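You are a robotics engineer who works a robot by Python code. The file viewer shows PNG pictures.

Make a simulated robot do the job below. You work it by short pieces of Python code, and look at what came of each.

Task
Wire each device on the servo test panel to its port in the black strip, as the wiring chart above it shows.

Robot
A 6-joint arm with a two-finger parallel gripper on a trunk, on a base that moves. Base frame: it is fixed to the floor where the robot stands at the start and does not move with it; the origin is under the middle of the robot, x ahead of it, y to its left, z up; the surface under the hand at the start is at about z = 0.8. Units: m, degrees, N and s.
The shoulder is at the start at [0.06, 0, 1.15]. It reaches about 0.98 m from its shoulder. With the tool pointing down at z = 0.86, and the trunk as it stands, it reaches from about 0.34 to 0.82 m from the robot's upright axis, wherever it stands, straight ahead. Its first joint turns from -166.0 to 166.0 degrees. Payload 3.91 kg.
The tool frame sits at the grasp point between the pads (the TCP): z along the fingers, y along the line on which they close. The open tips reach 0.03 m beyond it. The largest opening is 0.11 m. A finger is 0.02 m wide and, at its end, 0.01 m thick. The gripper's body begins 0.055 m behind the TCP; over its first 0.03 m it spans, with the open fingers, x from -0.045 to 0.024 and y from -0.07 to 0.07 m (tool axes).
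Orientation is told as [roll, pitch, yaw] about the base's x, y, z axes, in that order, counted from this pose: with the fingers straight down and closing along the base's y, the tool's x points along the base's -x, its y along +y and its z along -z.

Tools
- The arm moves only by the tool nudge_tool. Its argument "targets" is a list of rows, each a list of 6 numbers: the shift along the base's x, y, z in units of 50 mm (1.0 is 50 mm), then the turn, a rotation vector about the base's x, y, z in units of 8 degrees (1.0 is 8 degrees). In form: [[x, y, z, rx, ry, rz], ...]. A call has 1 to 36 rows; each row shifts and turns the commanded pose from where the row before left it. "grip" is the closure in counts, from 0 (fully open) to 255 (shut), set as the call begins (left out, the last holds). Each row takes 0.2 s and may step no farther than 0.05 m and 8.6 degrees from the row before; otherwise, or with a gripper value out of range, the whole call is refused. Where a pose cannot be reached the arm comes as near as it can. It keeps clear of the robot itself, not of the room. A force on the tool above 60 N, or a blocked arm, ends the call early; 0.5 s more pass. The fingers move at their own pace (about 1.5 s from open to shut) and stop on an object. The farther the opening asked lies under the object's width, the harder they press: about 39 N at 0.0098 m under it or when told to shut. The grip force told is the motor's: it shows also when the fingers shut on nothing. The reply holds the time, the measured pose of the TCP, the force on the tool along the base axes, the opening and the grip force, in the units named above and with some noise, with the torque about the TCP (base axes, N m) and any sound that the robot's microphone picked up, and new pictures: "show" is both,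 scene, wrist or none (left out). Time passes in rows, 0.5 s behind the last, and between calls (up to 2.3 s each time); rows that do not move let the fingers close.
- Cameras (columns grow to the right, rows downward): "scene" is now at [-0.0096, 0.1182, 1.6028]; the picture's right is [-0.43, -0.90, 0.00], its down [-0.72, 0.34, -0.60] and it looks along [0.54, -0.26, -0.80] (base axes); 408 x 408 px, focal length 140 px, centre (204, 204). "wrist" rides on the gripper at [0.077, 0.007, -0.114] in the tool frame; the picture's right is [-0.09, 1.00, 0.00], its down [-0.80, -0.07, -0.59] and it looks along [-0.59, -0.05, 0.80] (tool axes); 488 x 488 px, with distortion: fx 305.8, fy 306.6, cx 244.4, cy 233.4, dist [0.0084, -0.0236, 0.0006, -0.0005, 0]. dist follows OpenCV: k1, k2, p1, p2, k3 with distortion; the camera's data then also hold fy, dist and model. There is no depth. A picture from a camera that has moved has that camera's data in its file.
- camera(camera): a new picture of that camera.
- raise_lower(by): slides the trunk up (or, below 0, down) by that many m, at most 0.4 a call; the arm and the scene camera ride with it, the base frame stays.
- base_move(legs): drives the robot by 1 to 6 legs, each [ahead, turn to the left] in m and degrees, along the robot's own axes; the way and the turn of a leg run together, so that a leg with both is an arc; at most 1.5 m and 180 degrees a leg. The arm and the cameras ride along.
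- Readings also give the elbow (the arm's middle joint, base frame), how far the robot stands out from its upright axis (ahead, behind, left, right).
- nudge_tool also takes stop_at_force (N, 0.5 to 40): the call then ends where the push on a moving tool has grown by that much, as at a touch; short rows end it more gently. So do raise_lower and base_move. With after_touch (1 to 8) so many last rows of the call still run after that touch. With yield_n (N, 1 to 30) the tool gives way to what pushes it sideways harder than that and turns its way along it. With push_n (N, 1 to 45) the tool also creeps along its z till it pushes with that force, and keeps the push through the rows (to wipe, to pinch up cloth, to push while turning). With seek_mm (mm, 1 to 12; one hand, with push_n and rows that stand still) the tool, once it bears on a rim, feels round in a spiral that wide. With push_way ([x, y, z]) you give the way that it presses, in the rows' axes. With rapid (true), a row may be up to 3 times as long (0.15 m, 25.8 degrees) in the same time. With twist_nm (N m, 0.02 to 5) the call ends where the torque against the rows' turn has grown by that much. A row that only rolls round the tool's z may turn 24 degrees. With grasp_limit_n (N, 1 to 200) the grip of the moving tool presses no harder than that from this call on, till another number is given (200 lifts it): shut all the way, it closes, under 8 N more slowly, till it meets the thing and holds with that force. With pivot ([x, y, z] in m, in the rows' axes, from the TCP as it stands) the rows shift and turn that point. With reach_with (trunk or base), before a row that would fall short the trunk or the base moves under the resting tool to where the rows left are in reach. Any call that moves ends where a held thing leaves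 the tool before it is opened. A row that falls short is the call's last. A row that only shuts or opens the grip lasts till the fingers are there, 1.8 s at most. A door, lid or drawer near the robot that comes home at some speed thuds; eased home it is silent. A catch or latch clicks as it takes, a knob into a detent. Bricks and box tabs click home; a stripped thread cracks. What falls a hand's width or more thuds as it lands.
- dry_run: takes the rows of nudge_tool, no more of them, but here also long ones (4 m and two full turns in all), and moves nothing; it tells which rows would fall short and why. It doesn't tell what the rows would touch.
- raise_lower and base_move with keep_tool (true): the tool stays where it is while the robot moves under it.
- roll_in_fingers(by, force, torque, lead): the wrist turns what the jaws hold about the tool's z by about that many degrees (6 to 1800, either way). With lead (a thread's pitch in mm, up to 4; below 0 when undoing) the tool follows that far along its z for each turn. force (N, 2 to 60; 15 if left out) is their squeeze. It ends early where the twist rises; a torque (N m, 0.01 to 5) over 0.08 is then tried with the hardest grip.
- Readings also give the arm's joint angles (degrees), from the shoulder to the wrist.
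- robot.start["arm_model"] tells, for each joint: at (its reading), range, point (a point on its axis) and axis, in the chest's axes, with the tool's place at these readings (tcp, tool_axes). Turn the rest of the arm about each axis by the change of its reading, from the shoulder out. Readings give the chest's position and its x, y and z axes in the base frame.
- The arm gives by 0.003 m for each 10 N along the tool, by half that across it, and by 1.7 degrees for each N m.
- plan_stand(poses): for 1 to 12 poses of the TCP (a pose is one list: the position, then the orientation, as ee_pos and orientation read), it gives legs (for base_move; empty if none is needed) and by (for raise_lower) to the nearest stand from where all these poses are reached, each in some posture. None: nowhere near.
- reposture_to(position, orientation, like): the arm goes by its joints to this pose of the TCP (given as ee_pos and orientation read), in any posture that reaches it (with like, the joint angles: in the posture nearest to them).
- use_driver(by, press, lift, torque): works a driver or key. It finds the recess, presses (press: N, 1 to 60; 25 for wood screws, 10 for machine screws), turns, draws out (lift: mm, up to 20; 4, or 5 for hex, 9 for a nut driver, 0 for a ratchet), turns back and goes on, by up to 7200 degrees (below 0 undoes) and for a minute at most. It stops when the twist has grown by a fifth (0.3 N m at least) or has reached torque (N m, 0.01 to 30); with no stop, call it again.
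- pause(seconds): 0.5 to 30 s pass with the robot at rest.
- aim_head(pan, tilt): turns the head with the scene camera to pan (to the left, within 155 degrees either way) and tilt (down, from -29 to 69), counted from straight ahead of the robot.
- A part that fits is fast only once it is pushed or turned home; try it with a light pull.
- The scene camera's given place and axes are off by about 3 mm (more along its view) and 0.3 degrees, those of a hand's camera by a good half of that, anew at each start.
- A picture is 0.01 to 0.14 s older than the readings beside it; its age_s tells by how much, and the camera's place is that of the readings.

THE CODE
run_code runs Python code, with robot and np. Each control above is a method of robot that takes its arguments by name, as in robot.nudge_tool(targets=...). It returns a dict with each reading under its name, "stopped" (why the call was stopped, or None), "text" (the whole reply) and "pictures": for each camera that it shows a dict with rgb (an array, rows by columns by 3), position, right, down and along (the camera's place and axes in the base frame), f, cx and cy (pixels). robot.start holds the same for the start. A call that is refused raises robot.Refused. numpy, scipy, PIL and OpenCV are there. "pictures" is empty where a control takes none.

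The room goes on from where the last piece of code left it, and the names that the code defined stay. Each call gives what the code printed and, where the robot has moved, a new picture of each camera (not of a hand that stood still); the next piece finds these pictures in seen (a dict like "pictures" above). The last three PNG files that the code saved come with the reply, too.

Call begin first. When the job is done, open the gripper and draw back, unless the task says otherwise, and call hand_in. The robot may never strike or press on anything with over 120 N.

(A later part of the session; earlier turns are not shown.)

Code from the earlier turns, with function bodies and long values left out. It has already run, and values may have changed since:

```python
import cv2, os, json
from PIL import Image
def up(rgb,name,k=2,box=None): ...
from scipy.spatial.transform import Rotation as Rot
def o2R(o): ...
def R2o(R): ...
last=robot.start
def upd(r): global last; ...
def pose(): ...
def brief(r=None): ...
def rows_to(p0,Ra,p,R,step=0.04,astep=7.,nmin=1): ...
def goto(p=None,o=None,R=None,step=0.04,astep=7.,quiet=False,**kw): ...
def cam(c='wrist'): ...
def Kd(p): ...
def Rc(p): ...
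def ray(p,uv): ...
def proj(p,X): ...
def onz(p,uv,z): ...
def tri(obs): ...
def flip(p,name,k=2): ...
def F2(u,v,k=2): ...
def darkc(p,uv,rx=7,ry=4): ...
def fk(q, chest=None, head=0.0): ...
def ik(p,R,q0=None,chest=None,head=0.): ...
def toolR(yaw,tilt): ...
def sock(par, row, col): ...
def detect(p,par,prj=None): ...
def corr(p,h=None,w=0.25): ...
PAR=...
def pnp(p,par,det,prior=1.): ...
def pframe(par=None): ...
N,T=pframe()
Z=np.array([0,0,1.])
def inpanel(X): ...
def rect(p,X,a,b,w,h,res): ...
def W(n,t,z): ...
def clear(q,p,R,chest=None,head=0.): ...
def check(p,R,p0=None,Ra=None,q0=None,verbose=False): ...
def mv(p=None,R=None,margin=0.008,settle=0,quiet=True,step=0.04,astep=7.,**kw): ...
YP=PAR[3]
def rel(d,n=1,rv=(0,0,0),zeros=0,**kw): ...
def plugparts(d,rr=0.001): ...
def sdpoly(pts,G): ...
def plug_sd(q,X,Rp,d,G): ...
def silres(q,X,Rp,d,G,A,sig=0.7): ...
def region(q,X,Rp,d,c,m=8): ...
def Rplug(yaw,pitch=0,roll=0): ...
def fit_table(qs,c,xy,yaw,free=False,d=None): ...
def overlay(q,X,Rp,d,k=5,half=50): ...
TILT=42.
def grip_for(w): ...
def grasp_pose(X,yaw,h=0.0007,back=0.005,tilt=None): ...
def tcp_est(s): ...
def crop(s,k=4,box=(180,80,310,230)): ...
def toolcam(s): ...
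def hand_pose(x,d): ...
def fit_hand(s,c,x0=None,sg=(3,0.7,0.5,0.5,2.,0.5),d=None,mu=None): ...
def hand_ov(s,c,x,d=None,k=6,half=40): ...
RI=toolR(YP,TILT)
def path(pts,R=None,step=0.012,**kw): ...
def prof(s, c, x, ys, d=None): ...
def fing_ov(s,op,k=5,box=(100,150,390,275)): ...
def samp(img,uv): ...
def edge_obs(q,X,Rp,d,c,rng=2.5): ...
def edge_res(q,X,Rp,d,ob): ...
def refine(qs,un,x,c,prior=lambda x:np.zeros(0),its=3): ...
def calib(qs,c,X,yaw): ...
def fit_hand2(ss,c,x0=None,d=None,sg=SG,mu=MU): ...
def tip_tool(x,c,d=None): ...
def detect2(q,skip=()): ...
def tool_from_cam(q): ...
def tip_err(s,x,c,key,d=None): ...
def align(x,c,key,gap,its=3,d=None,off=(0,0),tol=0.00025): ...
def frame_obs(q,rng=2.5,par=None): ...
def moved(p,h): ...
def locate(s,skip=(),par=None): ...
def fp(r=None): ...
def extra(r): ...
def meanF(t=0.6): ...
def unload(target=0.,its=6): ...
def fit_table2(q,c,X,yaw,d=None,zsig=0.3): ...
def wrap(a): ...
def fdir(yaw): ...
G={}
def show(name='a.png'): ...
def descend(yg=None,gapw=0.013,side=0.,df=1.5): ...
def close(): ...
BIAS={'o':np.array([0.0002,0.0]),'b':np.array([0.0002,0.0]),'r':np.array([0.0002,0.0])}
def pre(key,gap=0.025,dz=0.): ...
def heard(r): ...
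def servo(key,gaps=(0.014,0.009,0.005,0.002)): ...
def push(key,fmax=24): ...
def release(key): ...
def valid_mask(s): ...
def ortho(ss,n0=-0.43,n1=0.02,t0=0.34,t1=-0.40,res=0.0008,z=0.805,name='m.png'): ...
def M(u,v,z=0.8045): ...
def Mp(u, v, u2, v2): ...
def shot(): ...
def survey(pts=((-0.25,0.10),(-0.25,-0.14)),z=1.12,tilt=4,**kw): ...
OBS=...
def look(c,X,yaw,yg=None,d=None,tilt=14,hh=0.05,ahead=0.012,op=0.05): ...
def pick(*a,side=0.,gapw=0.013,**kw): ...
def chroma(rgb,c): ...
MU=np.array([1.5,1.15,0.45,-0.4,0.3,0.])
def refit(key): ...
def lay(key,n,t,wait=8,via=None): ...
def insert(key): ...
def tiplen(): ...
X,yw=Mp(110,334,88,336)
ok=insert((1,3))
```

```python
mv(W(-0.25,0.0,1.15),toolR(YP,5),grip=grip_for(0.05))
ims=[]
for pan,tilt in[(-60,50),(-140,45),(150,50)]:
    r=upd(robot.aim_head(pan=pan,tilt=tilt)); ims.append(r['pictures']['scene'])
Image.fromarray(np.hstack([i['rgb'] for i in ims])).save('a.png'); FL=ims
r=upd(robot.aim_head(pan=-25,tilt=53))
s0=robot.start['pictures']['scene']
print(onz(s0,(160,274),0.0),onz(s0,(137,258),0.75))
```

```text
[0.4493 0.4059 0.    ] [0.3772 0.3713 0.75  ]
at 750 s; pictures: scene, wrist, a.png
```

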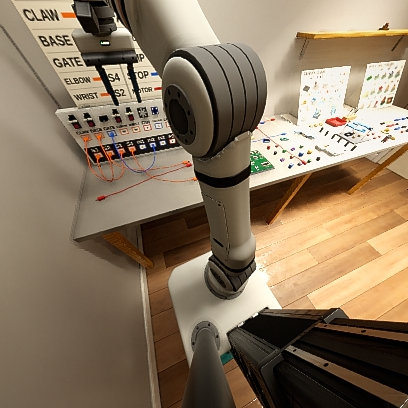

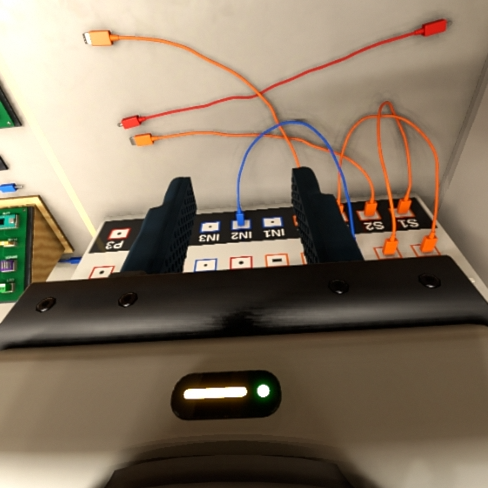

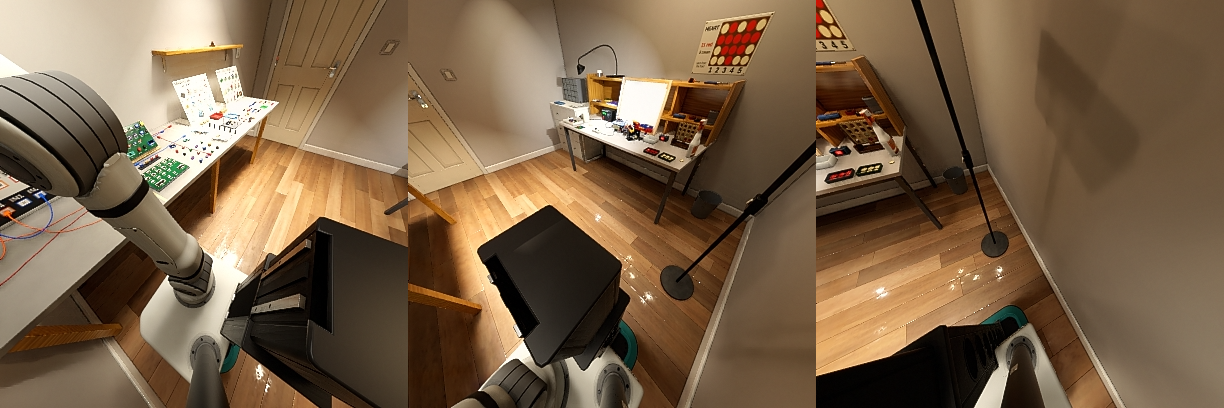

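```python
print('lamp',onz(FL[1],(677-408,283),0.01),onz(FL[2],(994-816,244),0.01))
print('leg R',onz(FL[0],(212,214),0.0),onz(FL[1],(480-408,309),0.0),'leg L',onz(FL[0],(121,329),0.0))
sc=seen['scene']
for zz in (0.5,0.55,0.6): print('plate',zz,onz(sc,(171,273),zz),onz(sc,(245,250),zz))
ch=np.array([0.05,-0.38,0.90])
def tryp(p,R,q0=[0,30,0,70,0,50,0]):
    q,e=ik(p,R,q0,ch,YP); print(np.round(q),round(e,2),clear(q,p,R,ch,YP))
tryp(*grasp_pose(W(0.135,-0.79,0.8),YP,0.001,0))
tryp(*grasp_pose(W(0.06,-0.82,0.8),YP-90),[40,30,0,70,-30,50,50])
tryp(*grasp_pose(W(0.06,-0.92,0.8),YP-90),[40,30,0,70,-30,50,50])
tryp(*grasp_pose(W(0.06,-0.736,0.8),YP))
tryp(W(0.04,-0.70,1.285),toolR(YP-30,42))
tryp(W(-0.35,-0.75,1.285),toolR(YP-30,42))
for key in[(0,5),(1,4),(1,5),(1,10),(0,10)]: tryp(pre(key,-0.015),RI,[-30,30,0,70,-30,50,50])
tryp(*grasp_pose(W(-0.28,-0.18,0.8),YP-90),[-40,30,0,70,-30,50,130])
tryp(*grasp_pose(W(-0.143,-0.167,0.8),YP-90),[-40,30,0,70,-30,50,130])
```

```text
lamp [-0.7575  0.2769  0.01  ] [-0.7603  0.2592  0.01  ]
leg R [ 0.3462 -0.7627  0.    ] [ 0.3469 -0.7723 -0.    ] leg L [0.432  0.3993 0.    ]
plate 0.5 [0.1939 0.2078 0.5   ] [ 0.1336 -0.1981  0.5   ]
plate 0.55 [0.1808 0.2021 0.55  ] [ 0.1244 -0.1777  0.55  ]
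plate 0.6 [0.1677 0.1963 0.6   ] [ 0.1151 -0.1572  0.6   ]
[ 23.  46.   0.  76.  41.  23. -57.] 0.0 {'d': np.float64(0.0301), 'w': 'tip/wallB'}
[ 11.  52.   0.  66. -47.  63. 102.] 0.0 {'d': np.float64(-0.033), 'w': 'fore/stand'}
[ 19.  56.   0.  57. -47.  61.  93.] 0.0 {'d': np.float64(0.0329), 'w': 'cam/table'}
[  21.   35.    0.   99. -295.   15.  280.] 0.0 {'d': np.float64(0.018), 'w': 'body/stand'}
[ 10.  30.   0.  31. -14.  79.  18.] 0.0 {'d': np.float64(0.1079), 'w': 'body/wallB'}
[ 45. -25.   0.  96.  11.  69. -15.] 0.0 {'d': np.float64(0.1264), 'w': 'upper/table'}
[-52.  56.   0.  50. -41.  53.  71.] 0.0 {'d': np.float64(0.0282), 'w': 'body/dev'}
[-54.  68.   0.  11. -34.  73.  56.] 1.33 {'d': np.float64(0.0111), 'w': 'body/dev'}
[-52.  54.   0.  39. -36.  63.  62.] 0.0 {'d': np.float64(0.0111), 'w': 'body/dev'}
[-33.  22.   0.  95. -42.  33.  63.] 0.0 {'d': np.float64(0.0111), 'w': 'body/dev'}
[-33.  28.   0. 101. -59.  26.  82.] 0.0 {'d': np.float64(0.0282), 'w': 'body/dev'}
[-57.  41.   0.  86. -21.  90. 154.] 0.0 {'d': np.float64(0.0329), 'w': 'cam/table'}
[-48.  55.   0.  58. -27.  99. 142.] 0.0 {'d': np.float64(0.0329), 'w': 'cam/table'}
at 750 s; pictures: none, as the robot has not moved
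```

```python
r=upd(robot.raise_lower(by=0.10)); brief()
r=upd(robot.base_move(legs=[[-0.25,0],[0,-50],[0.32,0],[0,45.5]])); brief(); print(last['robot x, y, heading'],extra(r))
r=upd(robot.base_move(legs=[[0.12,0]])); brief(); print(last['robot x, y, heading'],last['chest position'],last['chest axes'],extra(r))
print(fk(last['joint angles'])[0])
```

```text
t 751.5 pos [0.5141, 0.1193, 1.254] o [-0.1, -4.8, -4.5] F [-0.9, 1.0, -0.5] T [0.01, 0.01, 0.01] op 0.0507 ff 0.0 q [-15.6, 10.7, 0.0, 61.5, -1.8, 103.2, 19.6] stop None []
t 760.6 pos [0.4885, -0.1803, 1.253] o [0.0, -4.9, -8.9] F [-0.2, 1.1, 0.1] T [0.02, 0.01, 0.02] op 0.0507 ff 0.0 q [-15.6, 10.7, 0.0, 61.5, -1.8, 103.1, 19.5] stop None []
[-0.0304, -0.2596, -4.4] []
t 762.3 pos [0.6073, -0.1845, 1.2528] o [0.0, -4.9, -8.6] F [-0.7, 0.2, 0.0] T [-0.01, -0.03, -0.01] op 0.0507 ff 0.0 q [-15.6, 10.7, 0.0, 61.5, -1.8, 103.1, 19.5] stop None []
[0.0866, -0.2633, -4.3] [0.0864, -0.2663, 0.9232] [[0.9973, -0.0735, 0.0001], [0.0735, 0.9973, 0.0], [-0.0001, 0.0, 1.0]] []
[ 0.6071 -0.1843  1.2543]
at 762 s; pictures: scene, wrist
```

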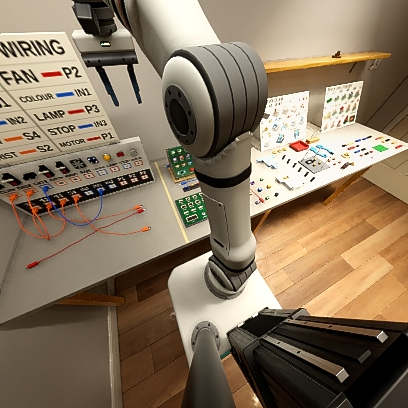

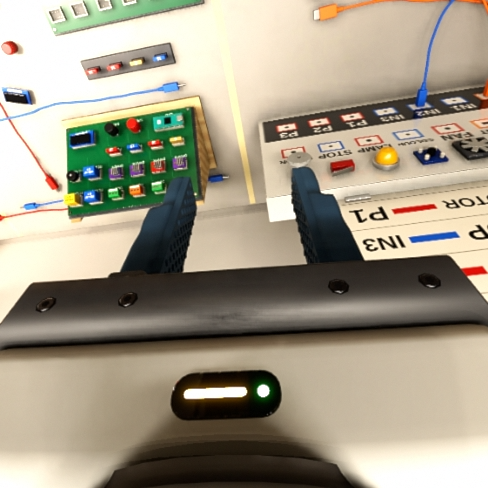

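```python
sc2=seen['scene']
print('shelf',inpanel(tri([(sc,(298,33)),(FL[0],(152,52))])[0]))
for n_ in (0.18,0.05):
    o,v=ray(sc,(297,35)); print(inpanel(o+v*(n_-inpanel(o)[0])/(v@N)))
mv(W(-0.14,-0.14,1.02),toolR(YP,35),quiet=False); s=shot(); q0=corr(s); q,n,e=locate(s); print(n,e,((q['position']-q0['position'])*1000).round(1),Rot.from_matrix(Rc(q)@Rc(q0).T).as_rotvec(degrees=True))
X=sock(PAR,0,8); print('apparent shift',((Rc(q0)@Rc(q).T@(X-q['position'])+q0['position']-X)*1000).round(1))
mv(W(-0.12,-0.45,1.10),toolR(YP,5)); 
mv(W(-0.15,-0.72,1.12),toolR(YP,0),grip=0); sa_=shot()
mv(W(0.0,-0.74,1.06),toolR(YP,5),quiet=False); sb_=shot()
mv(W(0.09,-0.55,1.08),toolR(YP,0),quiet=False); sc_=shot()
ortho([sa_,sb_,sc_],n0=-0.22,n1=0.22,t0=-0.3,t1=-1.05,res=0.0007); flip(sc_,'b.png',1.5)
```

```text
shelf [ 0.1221 -0.891   1.2238]
[ 0.18   -0.9431  1.2161]
[ 0.05   -0.8202  1.2241]
t 764.4 pos [0.608, -0.025, 1.0196] o [0.3, -35.1, -4.6] F [0.8, -0.4, 0.2] T [0.01, 0.0, 0.01] op 0.0507 ff 0.0 q [-40.5, 6.1, 0.0, 109.9, -34.4, 41.2, 62.6] stop None []
333 0.1602031559530525 [0.5 0.2 0.9] [-0.0559  0.0514  0.0274]
apparent shift [-0.3 -0.1 -0.7]
t 771.2 pos [0.7031, -0.6367, 1.0609] o [0.0, -4.7, -4.7] F [-0.4, -0.8, 1.6] T [-0.01, 0.01, 0.02] op 0.1096 ff 0.1 q [29.8, 39.6, 0.0, 47.3, 2.2, 89.0, -29.2] stop None []
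Traceback (most recent call last):
  File "code63", line 11, in <module>
    mv(W(0.09,-0.55,1.08),toolR(YP,0),quiet=False); sc_=shot()
    ~~^^^^^^^^^^^^^^^^^^^^^^^^^^^^^^^^^^^^^^^^^^^^
  File "code12", line 41, in mv
    if bad or w['d']<margin: raise RuntimeError(f'path {np.round(q)} {w} {bad}')
                             ^^^^^^^^^^^^^^^^^^^^^^^^^^^^^^^^^^^^^^^^^^^^^^^^^^^
RuntimeError: path [ 11.  57.   0.  11.  -0. 112. -11.] {'d': np.float64(0.0266), 'w': 'fore/wallB'} {'reach'}
at 772 s; pictures: scene, wrist
```

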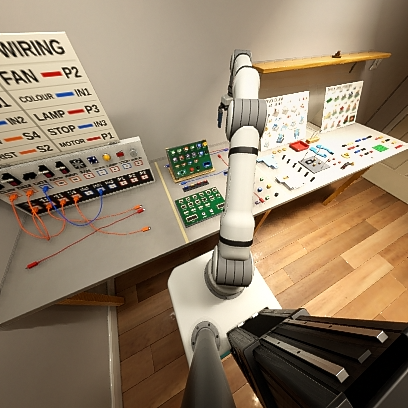

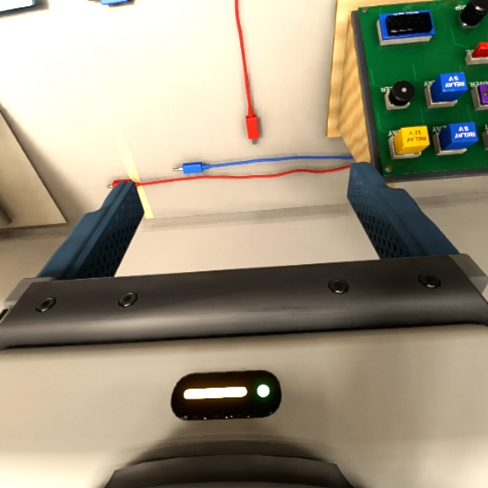

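```python
mv(W(-0.15,-0.60,1.05),toolR(YP,5)); mv(W(-0.12,-0.42,1.05),toolR(YP,25)); mv(W(-0.14,-0.2,1.05),toolR(YP,25))
sc3=cam('scene')
Image.fromarray(np.hstack([cv2.resize(sc['rgb'][20:80,280:350],None,fx=8,fy=8,interpolation=cv2.INTER_CUBIC),cv2.resize(sc3['rgb'][45:105,225:295],None,fx=8,fy=8,interpolation=cv2.INTER_CUBIC)])).save('a.png')
ortho([sa_,sb_],n0=-0.22,n1=0.22,t0=-0.35,t1=-1.1,res=0.0007)
```

```text
at 776 s; pictures: scene, wrist, a.png, m.png
```

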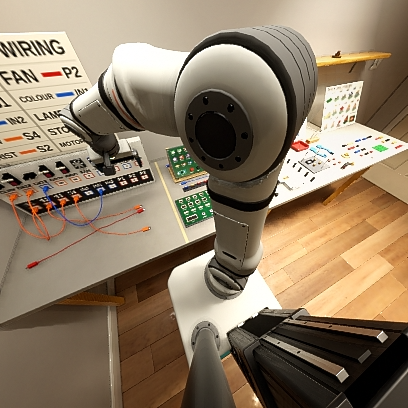

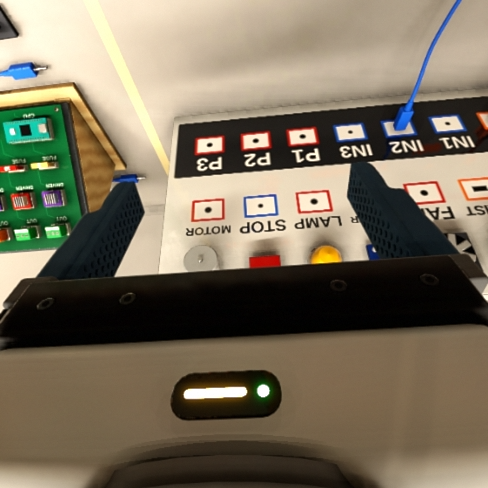

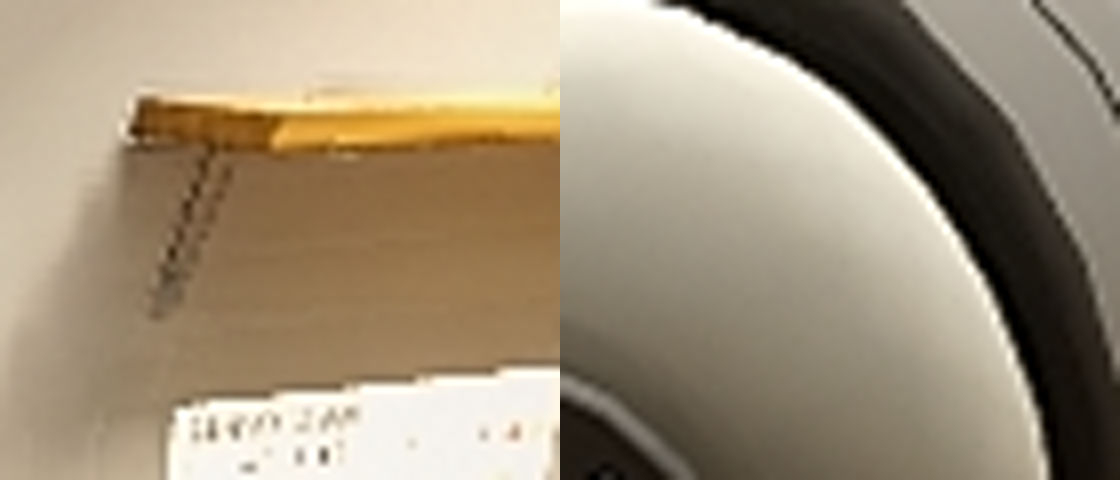

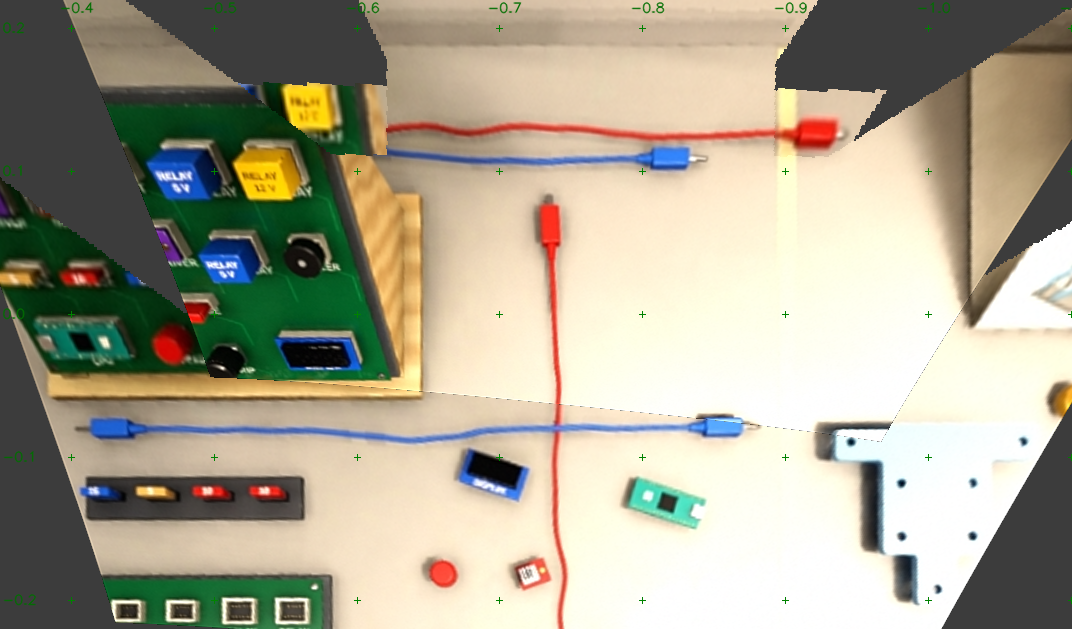

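```python
OBS=[o for o in OBS if o[0]!='wallB']+[('wallB',[0.187,-3,0],[1,3,3]),('shelf',[-0.01,-3,1.17],[0.2,-0.92,1.25]),('board',[-0.02,-3,0.8],[0.2,-1.02,1.2])]
mv(W(-0.12,-0.45,1.03),toolR(YP,15)); mv(W(-0.12,-0.72,0.97),toolR(YP-20,15),grip=grip_for(0.08)); mv(W(-0.075,-0.755,0.885),toolR(YP-40,20)); s=shot()
c_=proj(corr(s),W(-0.08,-0.739,0.803)).astype(int); print(c_)
Image.fromarray(crop(s,8,(c_[0]-45,c_[1]-35,c_[0]+45,c_[1]+35))).save('a.png')
```

```text
[241  85]
at 782 s; pictures: scene, wrist, a.png
```

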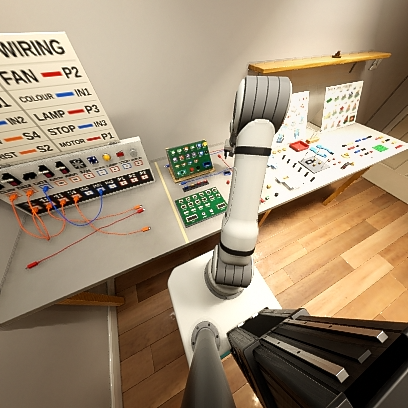

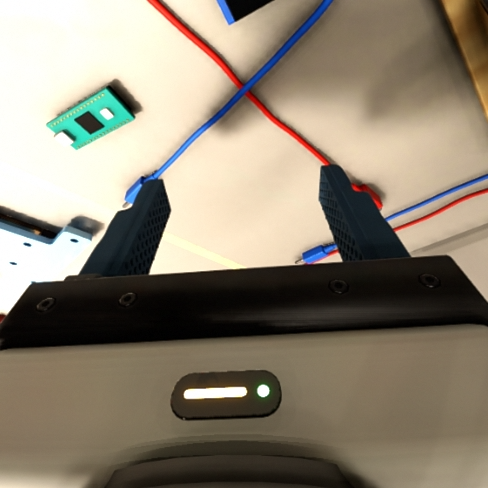

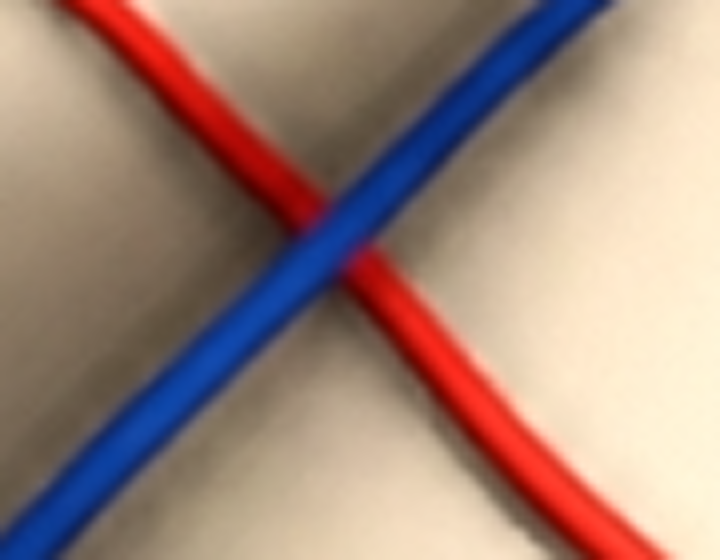

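```python
X=W(-0.079,-0.856,0.8045)
mv(W(-0.09,-0.83,0.91),toolR(YP-80,14),grip=grip_for(0.05))
pick('b',X,YP-90); show(); brief()
```

```text
look [-0.0771 -0.8556  0.8042] -89.0 [0.1, 0.61, 71.0]
touch z 0.8288 0.8288 plug [ 1.   1.9  0.8 -0.4 -0.   0.2] 0.31 61
opening 0.0112 0.0107 38.8 hand [ 3.61  1.17  0.46 -0.4   0.3  -0.04] 0.49 19 free [ 3.6  1.2  0.5 -0.4  0.4 -0. ]
t 796.9 pos [0.6171, -0.7254, 0.8448] o [0.1, -42.2, -93.5] F [-0.8, -0.7, 0.8] T [-0.02, -0.03, -0.03] op 0.0107 ff 38.8 q [29.3, 37.7, 0.0, 94.2, -60.6, 41.7, 104.9] stop None []
at 797 s; pictures: scene, wrist, a.png
```

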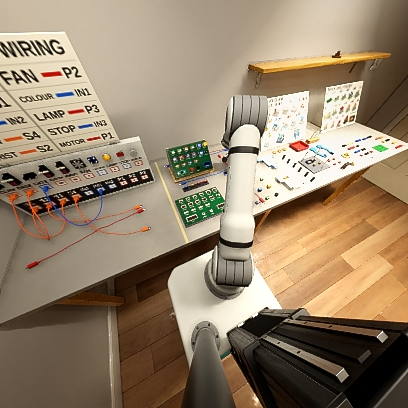

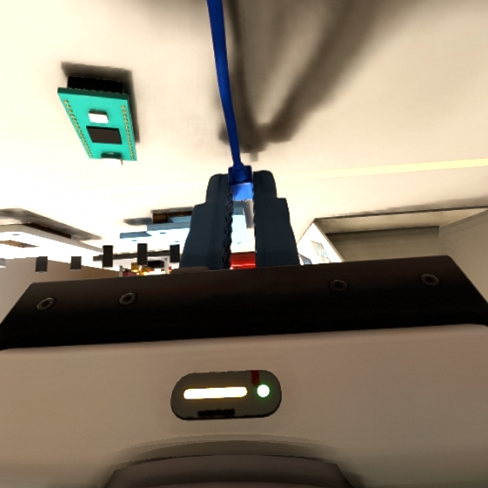

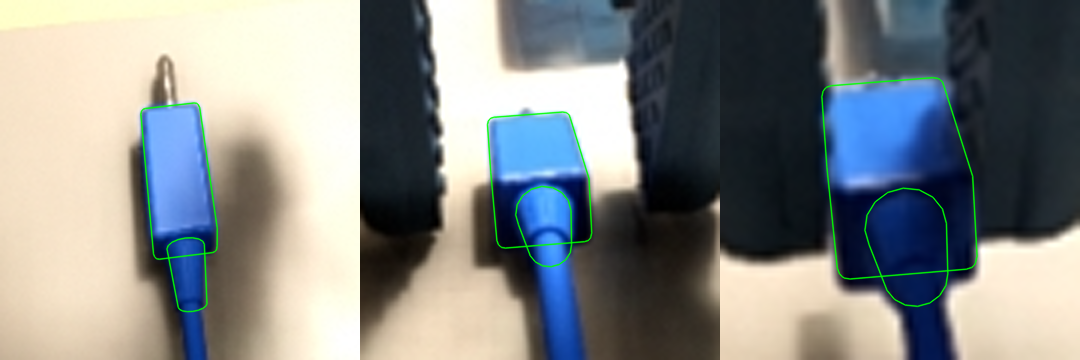

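```python
G['xh']=np.array([1.2,1.2,0.45,-0.4,0.3,0])
Rr=toolR(YP-90,TILT)
path([W(-0.08,-0.825,0.90),W(-0.08,-0.76,1.0),W(-0.085,-0.66,1.11),W(-0.088,-0.55,1.21),W(-0.09,-0.485,1.255)],Rr,step=0.008)
path([W(-0.09,-0.475,1.32)],Rr,step=0.004); upd(robot.pause(seconds=3)); brief()
s=cam('scene'); up(s['rgb'],'a.png',4,(120,60,300,240))
```

```text
Traceback (most recent call last):
  File "code67", line 5, in <module>
    path([W(-0.09,-0.475,1.32)],Rr,step=0.004); upd(robot.pause(seconds=3)); brief()
    ~~~~^^^^^^^^^^^^^^^^^^^^^^^^^^^^^^^^^^^^^^
  File "code23", line 6, in path
    if bad or w['d']<0.008: raise RuntimeError(f'path {p} {np.round(q)} {w} {bad}')
                            ^^^^^^^^^^^^^^^^^^^^^^^^^^^^^^^^^^^^^^^^^^^^^^^^^^^^^^^
RuntimeError: path [ 0.6342 -0.3628  1.32  ] [ -9.  21.   0.  44. -46. 115.  79.] {'d': np.float64(0.0757), 'w': 'fore/chart'} {'limit'}
at 812 s; pictures: scene, wrist
```

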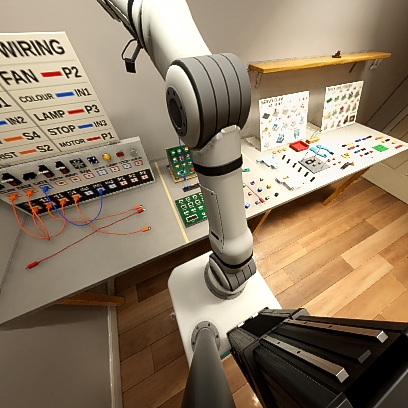

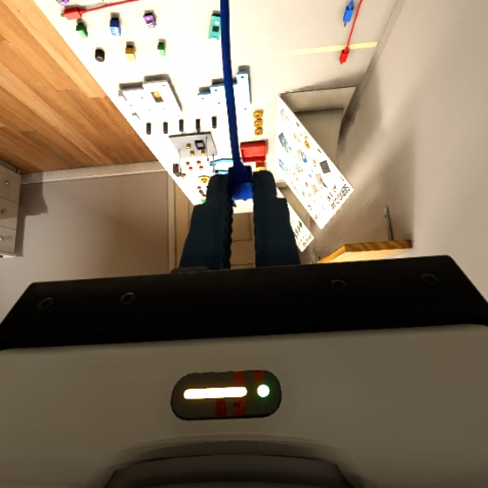

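```python
r=upd(robot.raise_lower(by=0.08,stop_at_force=10)); brief(); upd(robot.pause(seconds=3))
s=cam('scene'); up(s['rgb'],'a.png',4,(120,100,260,240))
mv(W(-0.12,-0.30,1.335),toolR(YP-45,TILT),step=0.006,astep=2.5,quiet=False)
mv(W(-0.22,-0.10,1.32),toolR(YP+15,TILT),step=0.008,astep=3,quiet=False)
s=cam('scene'); up(s['rgb'],'b.png',3,(0,60,260,300))
```

```text
t 818.2 pos [0.6345, -0.3722, 1.3362] o [0.4, -41.7, -94.6] F [0.4, 0.1, -0.5] T [-0.04, -0.01, -0.01] op 0.0107 ff 39.5 q [-8.2, 15.9, 0.0, 62.1, -42.8, 104.2, 88.3] stop None []
t 828.1 pos [0.6194, -0.1864, 1.335] o [0.1, -42.0, -49.8] F [-0.1, -0.3, 1.0] T [-0.01, 0.01, 0.0] op 0.0108 ff 38.5 q [-30.4, 4.4, 0.0, 77.1, -40.5, 87.1, 73.9] stop None []
t 834.7 pos [0.5351, 0.0216, 1.3223] o [-0.4, -42.0, 11.0] F [0.5, -0.2, -0.4] T [-0.01, 0.03, -0.03] op 0.0108 ff 39.4 q [-50.8, -4.8, 0.0, 89.5, -26.6, 62.0, 41.4] stop None []
at 835 s; pictures: scene, wrist, a.png, b.png
```

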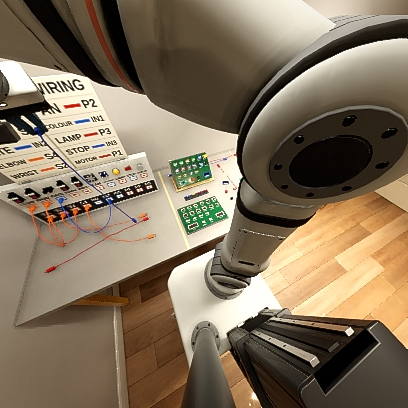

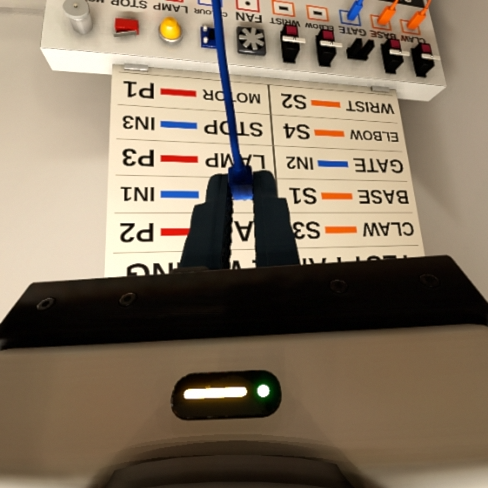

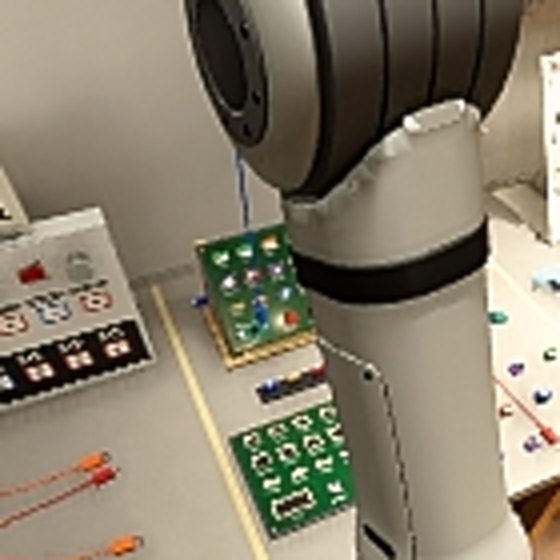

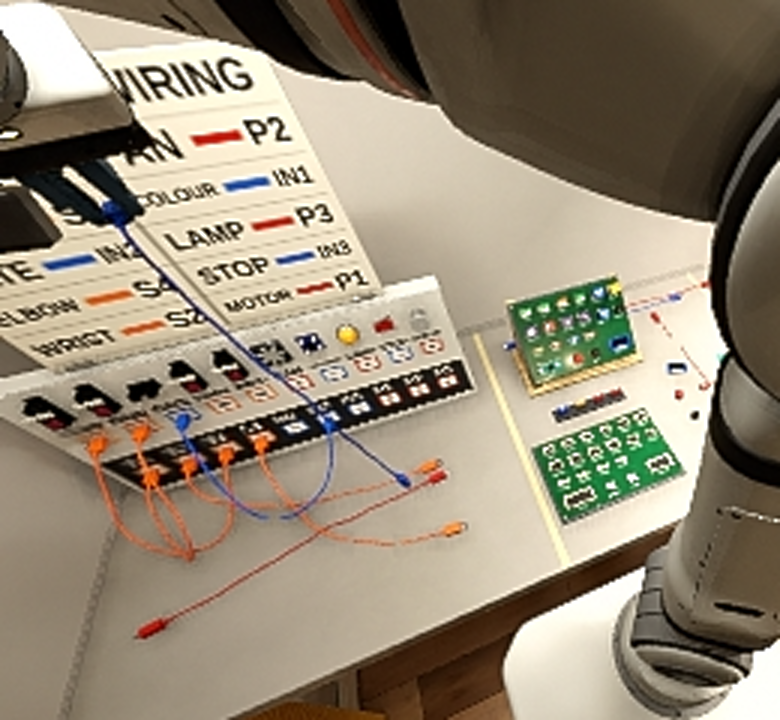

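```python
def lay2(key,n,t,yaw=30,wait=8):
    R=toolR(YP+yaw,TILT); hp=W(n,t,0)+0.025*fdir(YP+yaw)
    mv(hp+Z*1.29,R,step=0.008,astep=3); upd(robot.pause(seconds=wait))
    a=hp+Z*1.262; e=pre(key,0.04,0.03)
    path([a],R,step=0.008); path([a+(e-a)*0.6],RI,step=0.01); path([e],RI,step=0.01)
lay2((0,5),-0.36,0.17); brief()
s=shot(); G['ims']=[hand_ov(G['s0'],'b',G['xh'],None,6,30),hand_ov(s,'b',G['xh'],None,6,30)]; show()
```

```text
t 865.7 pos [0.6785, 0.1346, 0.9094] o [-0.2, -41.9, -4.5] F [-0.4, -0.8, -0.2] T [-0.01, -0.03, 0.02] op 0.0107 ff 38.3 q [-50.7, 38.6, 0.0, 94.8, -64.1, 35.3, 101.9] stop None []
at 866 s; pictures: scene, wrist, a.png
```

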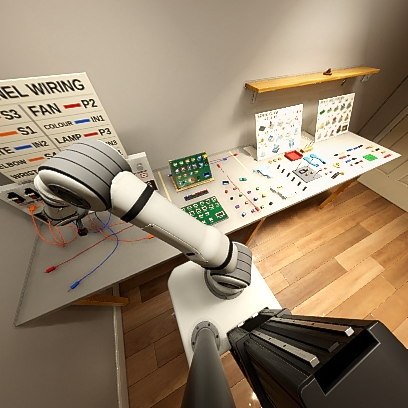

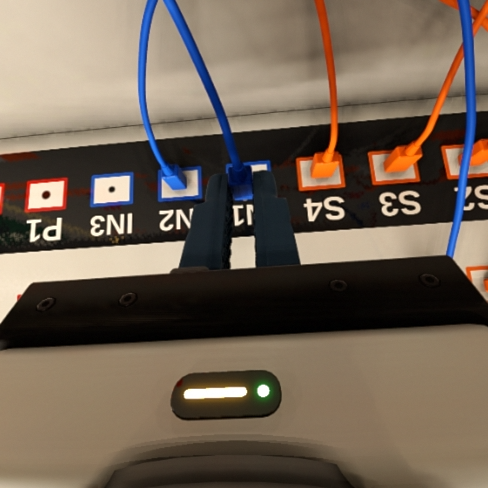

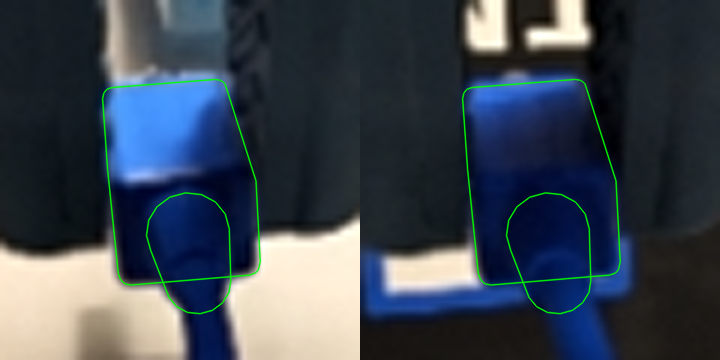

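```python
G['ims']=[]
ok=insert((0,5))
if ok: survey(((-0.30,0.05),(-0.30,-0.17)),z=1.16,res=0.001)
```

```text
servo [-29.5   0.5  -0.7] [-15.6  -0.4   1.8] [-8.   0.1 -0.6] [-5.6  1.6 -0.2] [-1.  -0.2 -0.3] ang [-0.2 -0.1 -0.5] 116
in [ 2.7  0.9 -0.5] [-0.3 -1.1  0.3] False []
  [ 5.1 -0.2 -0.3] [-2.6 -1.5 -3.8] [];  [ 7.9 -0.2 -0.3] [-2.8 -0.7 -0.1] [];  [ 9.7 -0.3 -0.3] [-3.3 -1.9 -0.9] [];  [11.1 -0.2 -0.4] [-8.9 -4.9 -2.3] [];  [15.3 -0.3 -0.4] [-7.3 -3.5 -1.5] ['heard: snap'];  [15.7 -0.2 -0.4] [-9.7 -2.8  0.1] [];  [15.8 -0.2 -0.4] [-13.6  -0.6  -1.5] [];
snap True hand now [ 2.   1.8  0.4 -0.4  0.3  0. ]
pull [ 2.2 -1.5  0.9] [15.8 -0.3 -0.3]
at 911 s; pictures: scene, wrist, a.png, m.png
```

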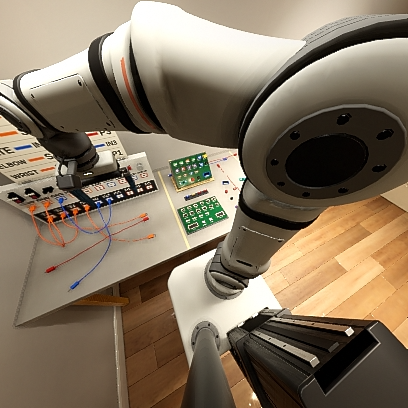

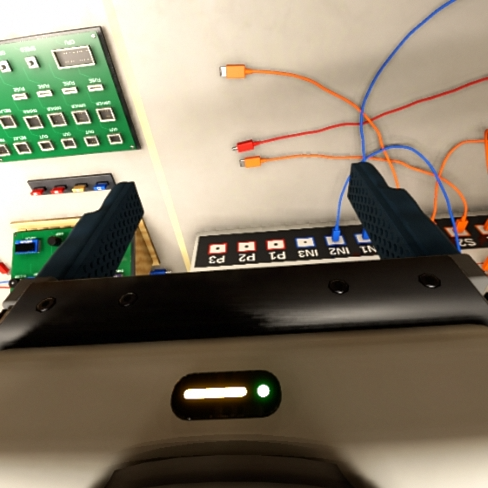

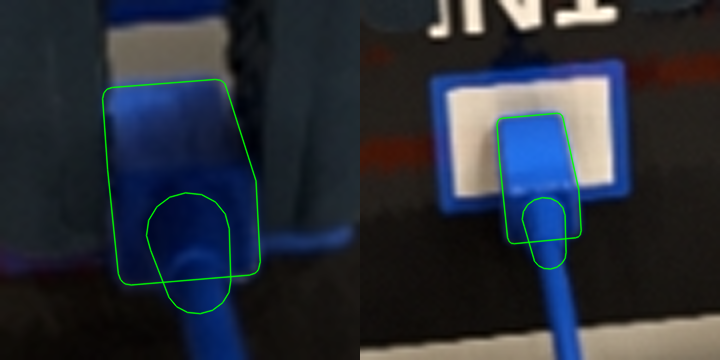

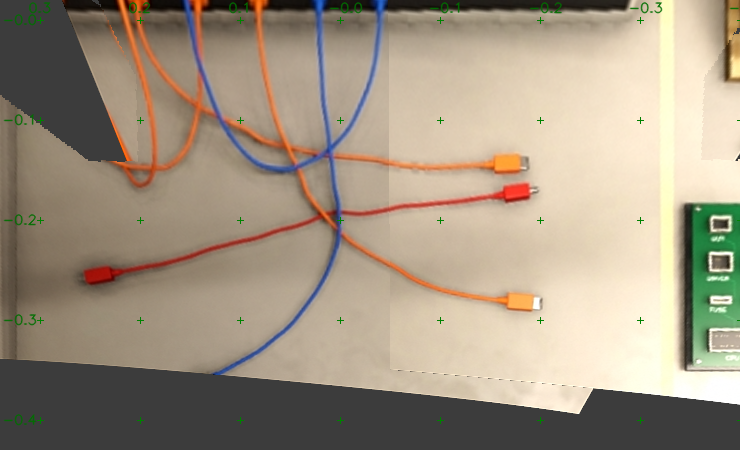

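```python
X,yw=Mp(521,302,541,303)
mv(X+Z*0.18,toolR(YP-70,10),grip=grip_for(0.05))
pick('o',X,yw); brief()
mv(W(-0.26,-0.11,0.92),toolR(YP-75,TILT),step=0.012)
mv(W(-0.20,0.0,0.98),toolR(YP-35,TILT),step=0.012)
mv(W(-0.13,0.07,0.99),RI,step=0.012)
mv(pre((1,4),0.045,0.0),RI,step=0.012); print(meanF())
G['ims']=G['ims'][2:]+[hand_ov(shot(),'o',G['xh'],None,6,30)]; show()
```

```text
look [-0.2799 -0.1791  0.8041] -95.7 [0.13, 0.58, 97.0]
touch z 0.8289 0.8289 plug [ 6.8 -0.1  0.3  1.6  0.1 -0.1] 0.26 66
Traceback (most recent call last):
  File "code71", line 4, in <module>
    pick('o',X,yw); brief()
    ~~~~^^^^^^^^^^
  File "code41", line 22, in pick
    if abs(x[0]-1.5)>3 or abs(x[3])>6: show(); raise RuntimeError('doubtful place')
                                               ^^^^^^^^^^^^^^^^^^^^^^^^^^^^^^^^^^^^
RuntimeError: doubtful place
at 922 s; pictures: scene, wrist, a.png
```

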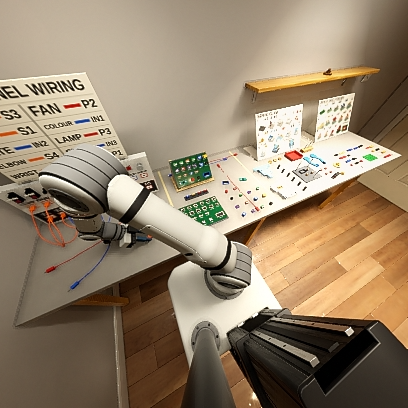

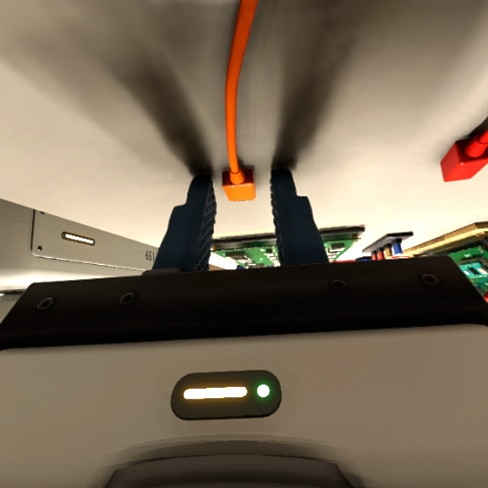

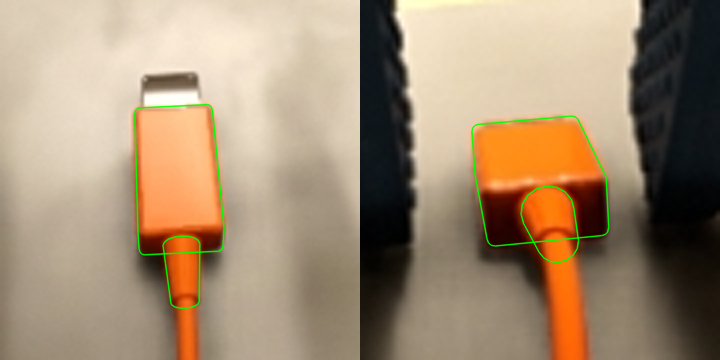

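```python
def adjust(df=1.5):
    c,d,yg=G['c'],G['d'],G['yg']; x=G['xt']; f=fdir(yg); lf=np.cross(Z,f)
    rel(Z*0.003); rel(f*(x[0]-df)*0.00085+lf*(x[1]-MU[1])/1000,n=3,stop_at_force=4)
    r=rel([0,0,-0.007],n=10,stop_at_force=2.5)
    if not r['stopped']: brief(r); raise RuntimeError('no touch')
    s=shot(); mu=np.array([df,MU[1],0.7,x[3],0,0])
    x,e,n=fit_hand2([s],c,x0=mu,d=d,sg=np.array([4,4,0.2,4,0.2,0.3]),mu=mu); print('touch z',r['ee_pos'][2],'plug',x.round(1),round(e,2),n)
    G['ims'].append(hand_ov(s,c,x,d,4,45)); G['xt']=x
def pick(*a,side=0.,gapw=0.013,**kw):
    look(*a,**kw); descend(side=side,gapw=gapw); x=G['xt']
    if 2.5<abs(x[0]-1.5)<8: adjust(); x=G['xt']
    if abs(x[0]-1.5)>3 or abs(x[3])>6: show(); raise RuntimeError('doubtful place')
    close()
    if abs(last['opening']-(G['d'][1]-0.001))>0.0015: show(); raise RuntimeError('doubtful grip')
adjust(); close(); G['ims']=G['ims'][2:]
mv(W(-0.26,-0.11,0.92),toolR(YP-75,TILT),step=0.012)
mv(W(-0.20,0.0,0.98),toolR(YP-35,TILT),step=0.012)
mv(W(-0.13,0.07,0.99),RI,step=0.012)
mv(pre((1,4),0.045,0.0),RI,step=0.012); print(meanF())
G['ims']+=[hand_ov(shot(),'o',G['xh'],None,6,30)]; show()
```

```text
touch z 0.8284 plug [0.6 1.6 0.8 1.3 0.4 0.2] 0.28 69
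opening 0.0154 0.0146 38.1 hand [-0.82  1.31  0.41 -0.51  0.4   0.12] 0.4 63 free [-0.4  1.3  0.2 -0.5  1.3  0.1]
[ 0.0215 -0.0184 -0.1   ]
at 940 s; pictures: scene, wrist, a.png
```

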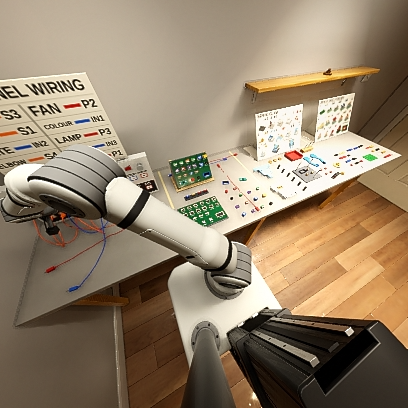

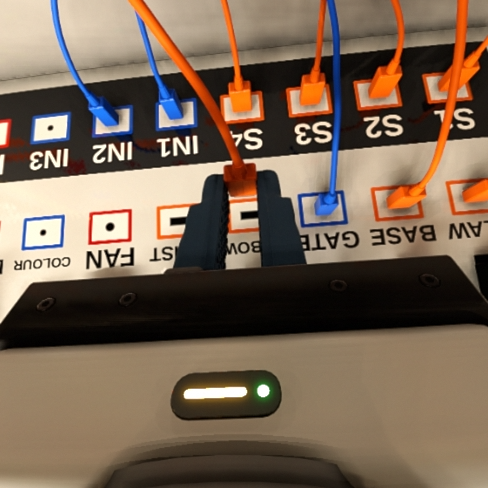

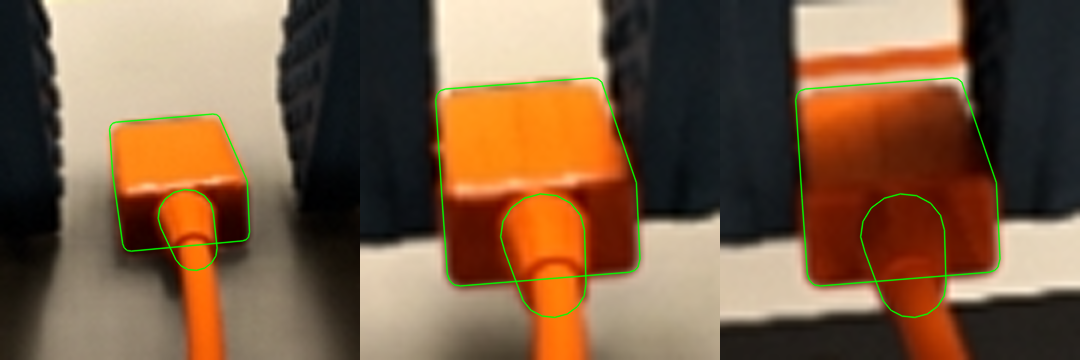

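```python
G['ims']=[]
ok=insert((1,4))
if ok: survey(((-0.36,0.05),(-0.28,-0.17)),z=1.18,res=0.001)
```

```text
servo [-30.    0.2   0.2] [-14.4   1.    0.1] [-9.2 -0.3  0.7] [-4.7 -0.3 -0.1] [-1.7 -0.1  1.4] ang [-0.   0.1  0.3] 250
in [2.9 0.7 0.6] [-1.5  0.5  0. ] False []
  [4.7 0.4 0.6] [-5.2 -2.2  1.6] [];  [6.4 0.2 0.6] [-9.5 -1.5  0.5] [];  [9.  0.2 0.6] [-7.6 -2.1  0.7] [];  [10.8  0.2  0.5] [-11.7  -3.9  -1.8] ['heard: snap'];  [10.9  0.2  0.5] [-14.1  -3.4   0.4] [];
snap True hand now [-0.5  1.2 -0.  -0.5 -0.1  0.2]
pull [ 2.1 -1.2  1.7] [10.9  0.2  0.6]
at 980 s; pictures: scene, wrist, a.png, m.png
```

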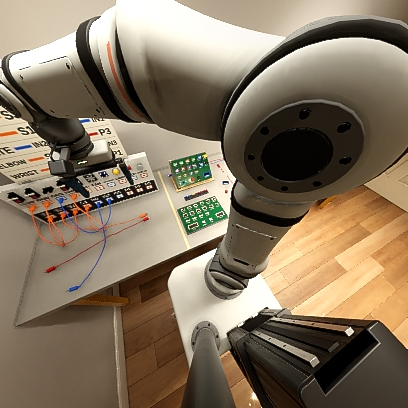

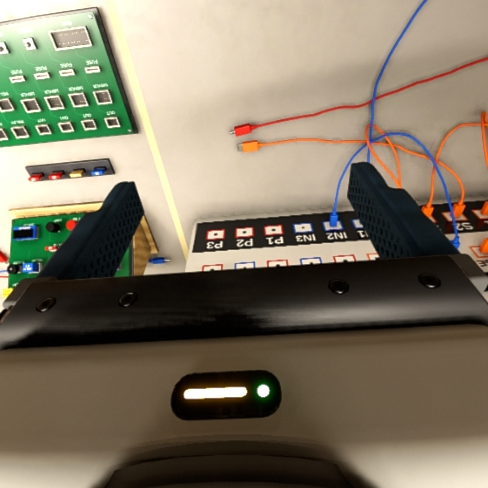

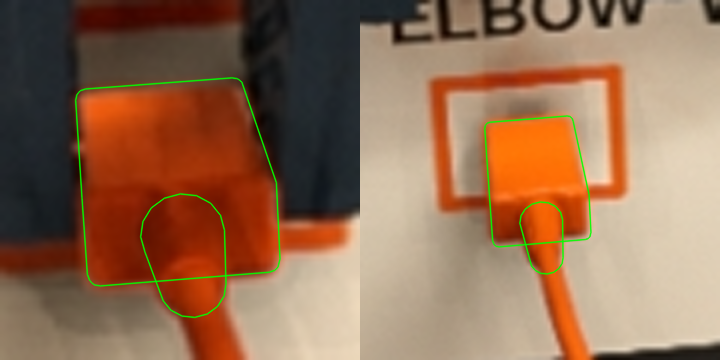

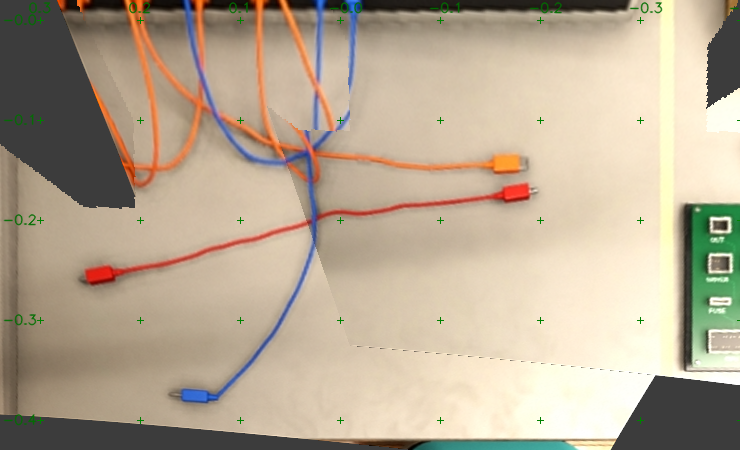

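```python
X,yw=Mp(507,164,528,164)
mv(X+Z*0.2-N*0.04,toolR(YP-70,10),grip=grip_for(0.05))
pick('o',X,yw,gapw=0.008,side=0.0015); show(); brief()
```

```text
look [-0.1421 -0.1657  0.804 ] -87.4 [0.12, 0.29, 96.0]
touch z 0.8288 0.8288 plug [ 5.2 -0.9  0.7  0.4  0.1 -0.1] 0.23 64
touch z 0.829 plug [ 1.  -0.1  0.8  0.7  0.6  0. ] 0.31 64
opening 0.0151 0.0145 39.1 hand [-1.25  1.35  0.39 -0.54  0.4   0.11] 0.45 64 free [-0.7  1.3  0.1 -0.6  1.6  0.1]
t 999.7 pos [0.6085, -0.0342, 0.8455] o [0.2, -42.0, -92.2] F [-0.4, -0.5, -0.7] T [0.04, 0.01, -0.05] op 0.0145 ff 39.1 q [-42.9, 47.2, 0.0, 90.3, -31.7, 75.3, 148.2] stop None []
at 1000 s; pictures: scene, wrist, a.png
```

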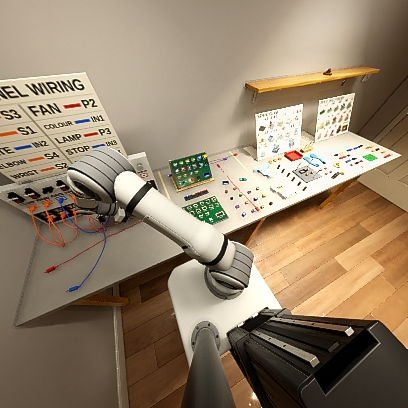

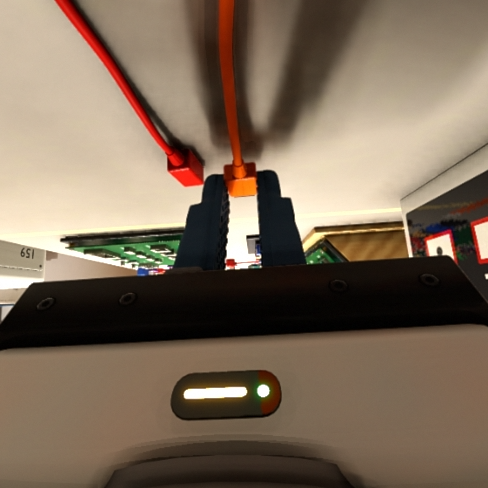

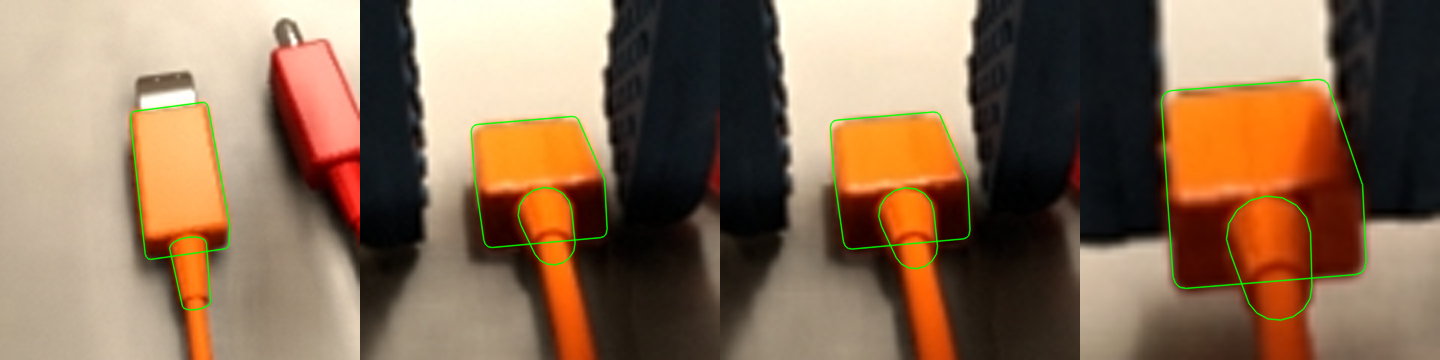

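```python
G['ims']=G['ims'][3:]
mv(W(-0.16,-0.11,0.90),toolR(YP-75,TILT),step=0.012); print(meanF())
mv(W(-0.16,-0.04,0.955),toolR(YP-35,TILT),step=0.012); print(meanF())
mv(W(-0.12,0.02,0.97),RI,step=0.012); print(meanF())
mv(pre((1,5),0.04,0.0),RI,step=0.008); print(meanF())
G['ims']+=[hand_ov(shot(),'o',G['xh'],None,6,30)]; show()
```

```text
[ 0.5018 -0.131  -0.08  ]
[-0.1894 -0.0149 -0.18  ]
[ 0.1787  0.4053 -0.2   ]
[-0.064   0.1755  0.01  ]
at 1010 s; pictures: scene, wrist, a.png
```

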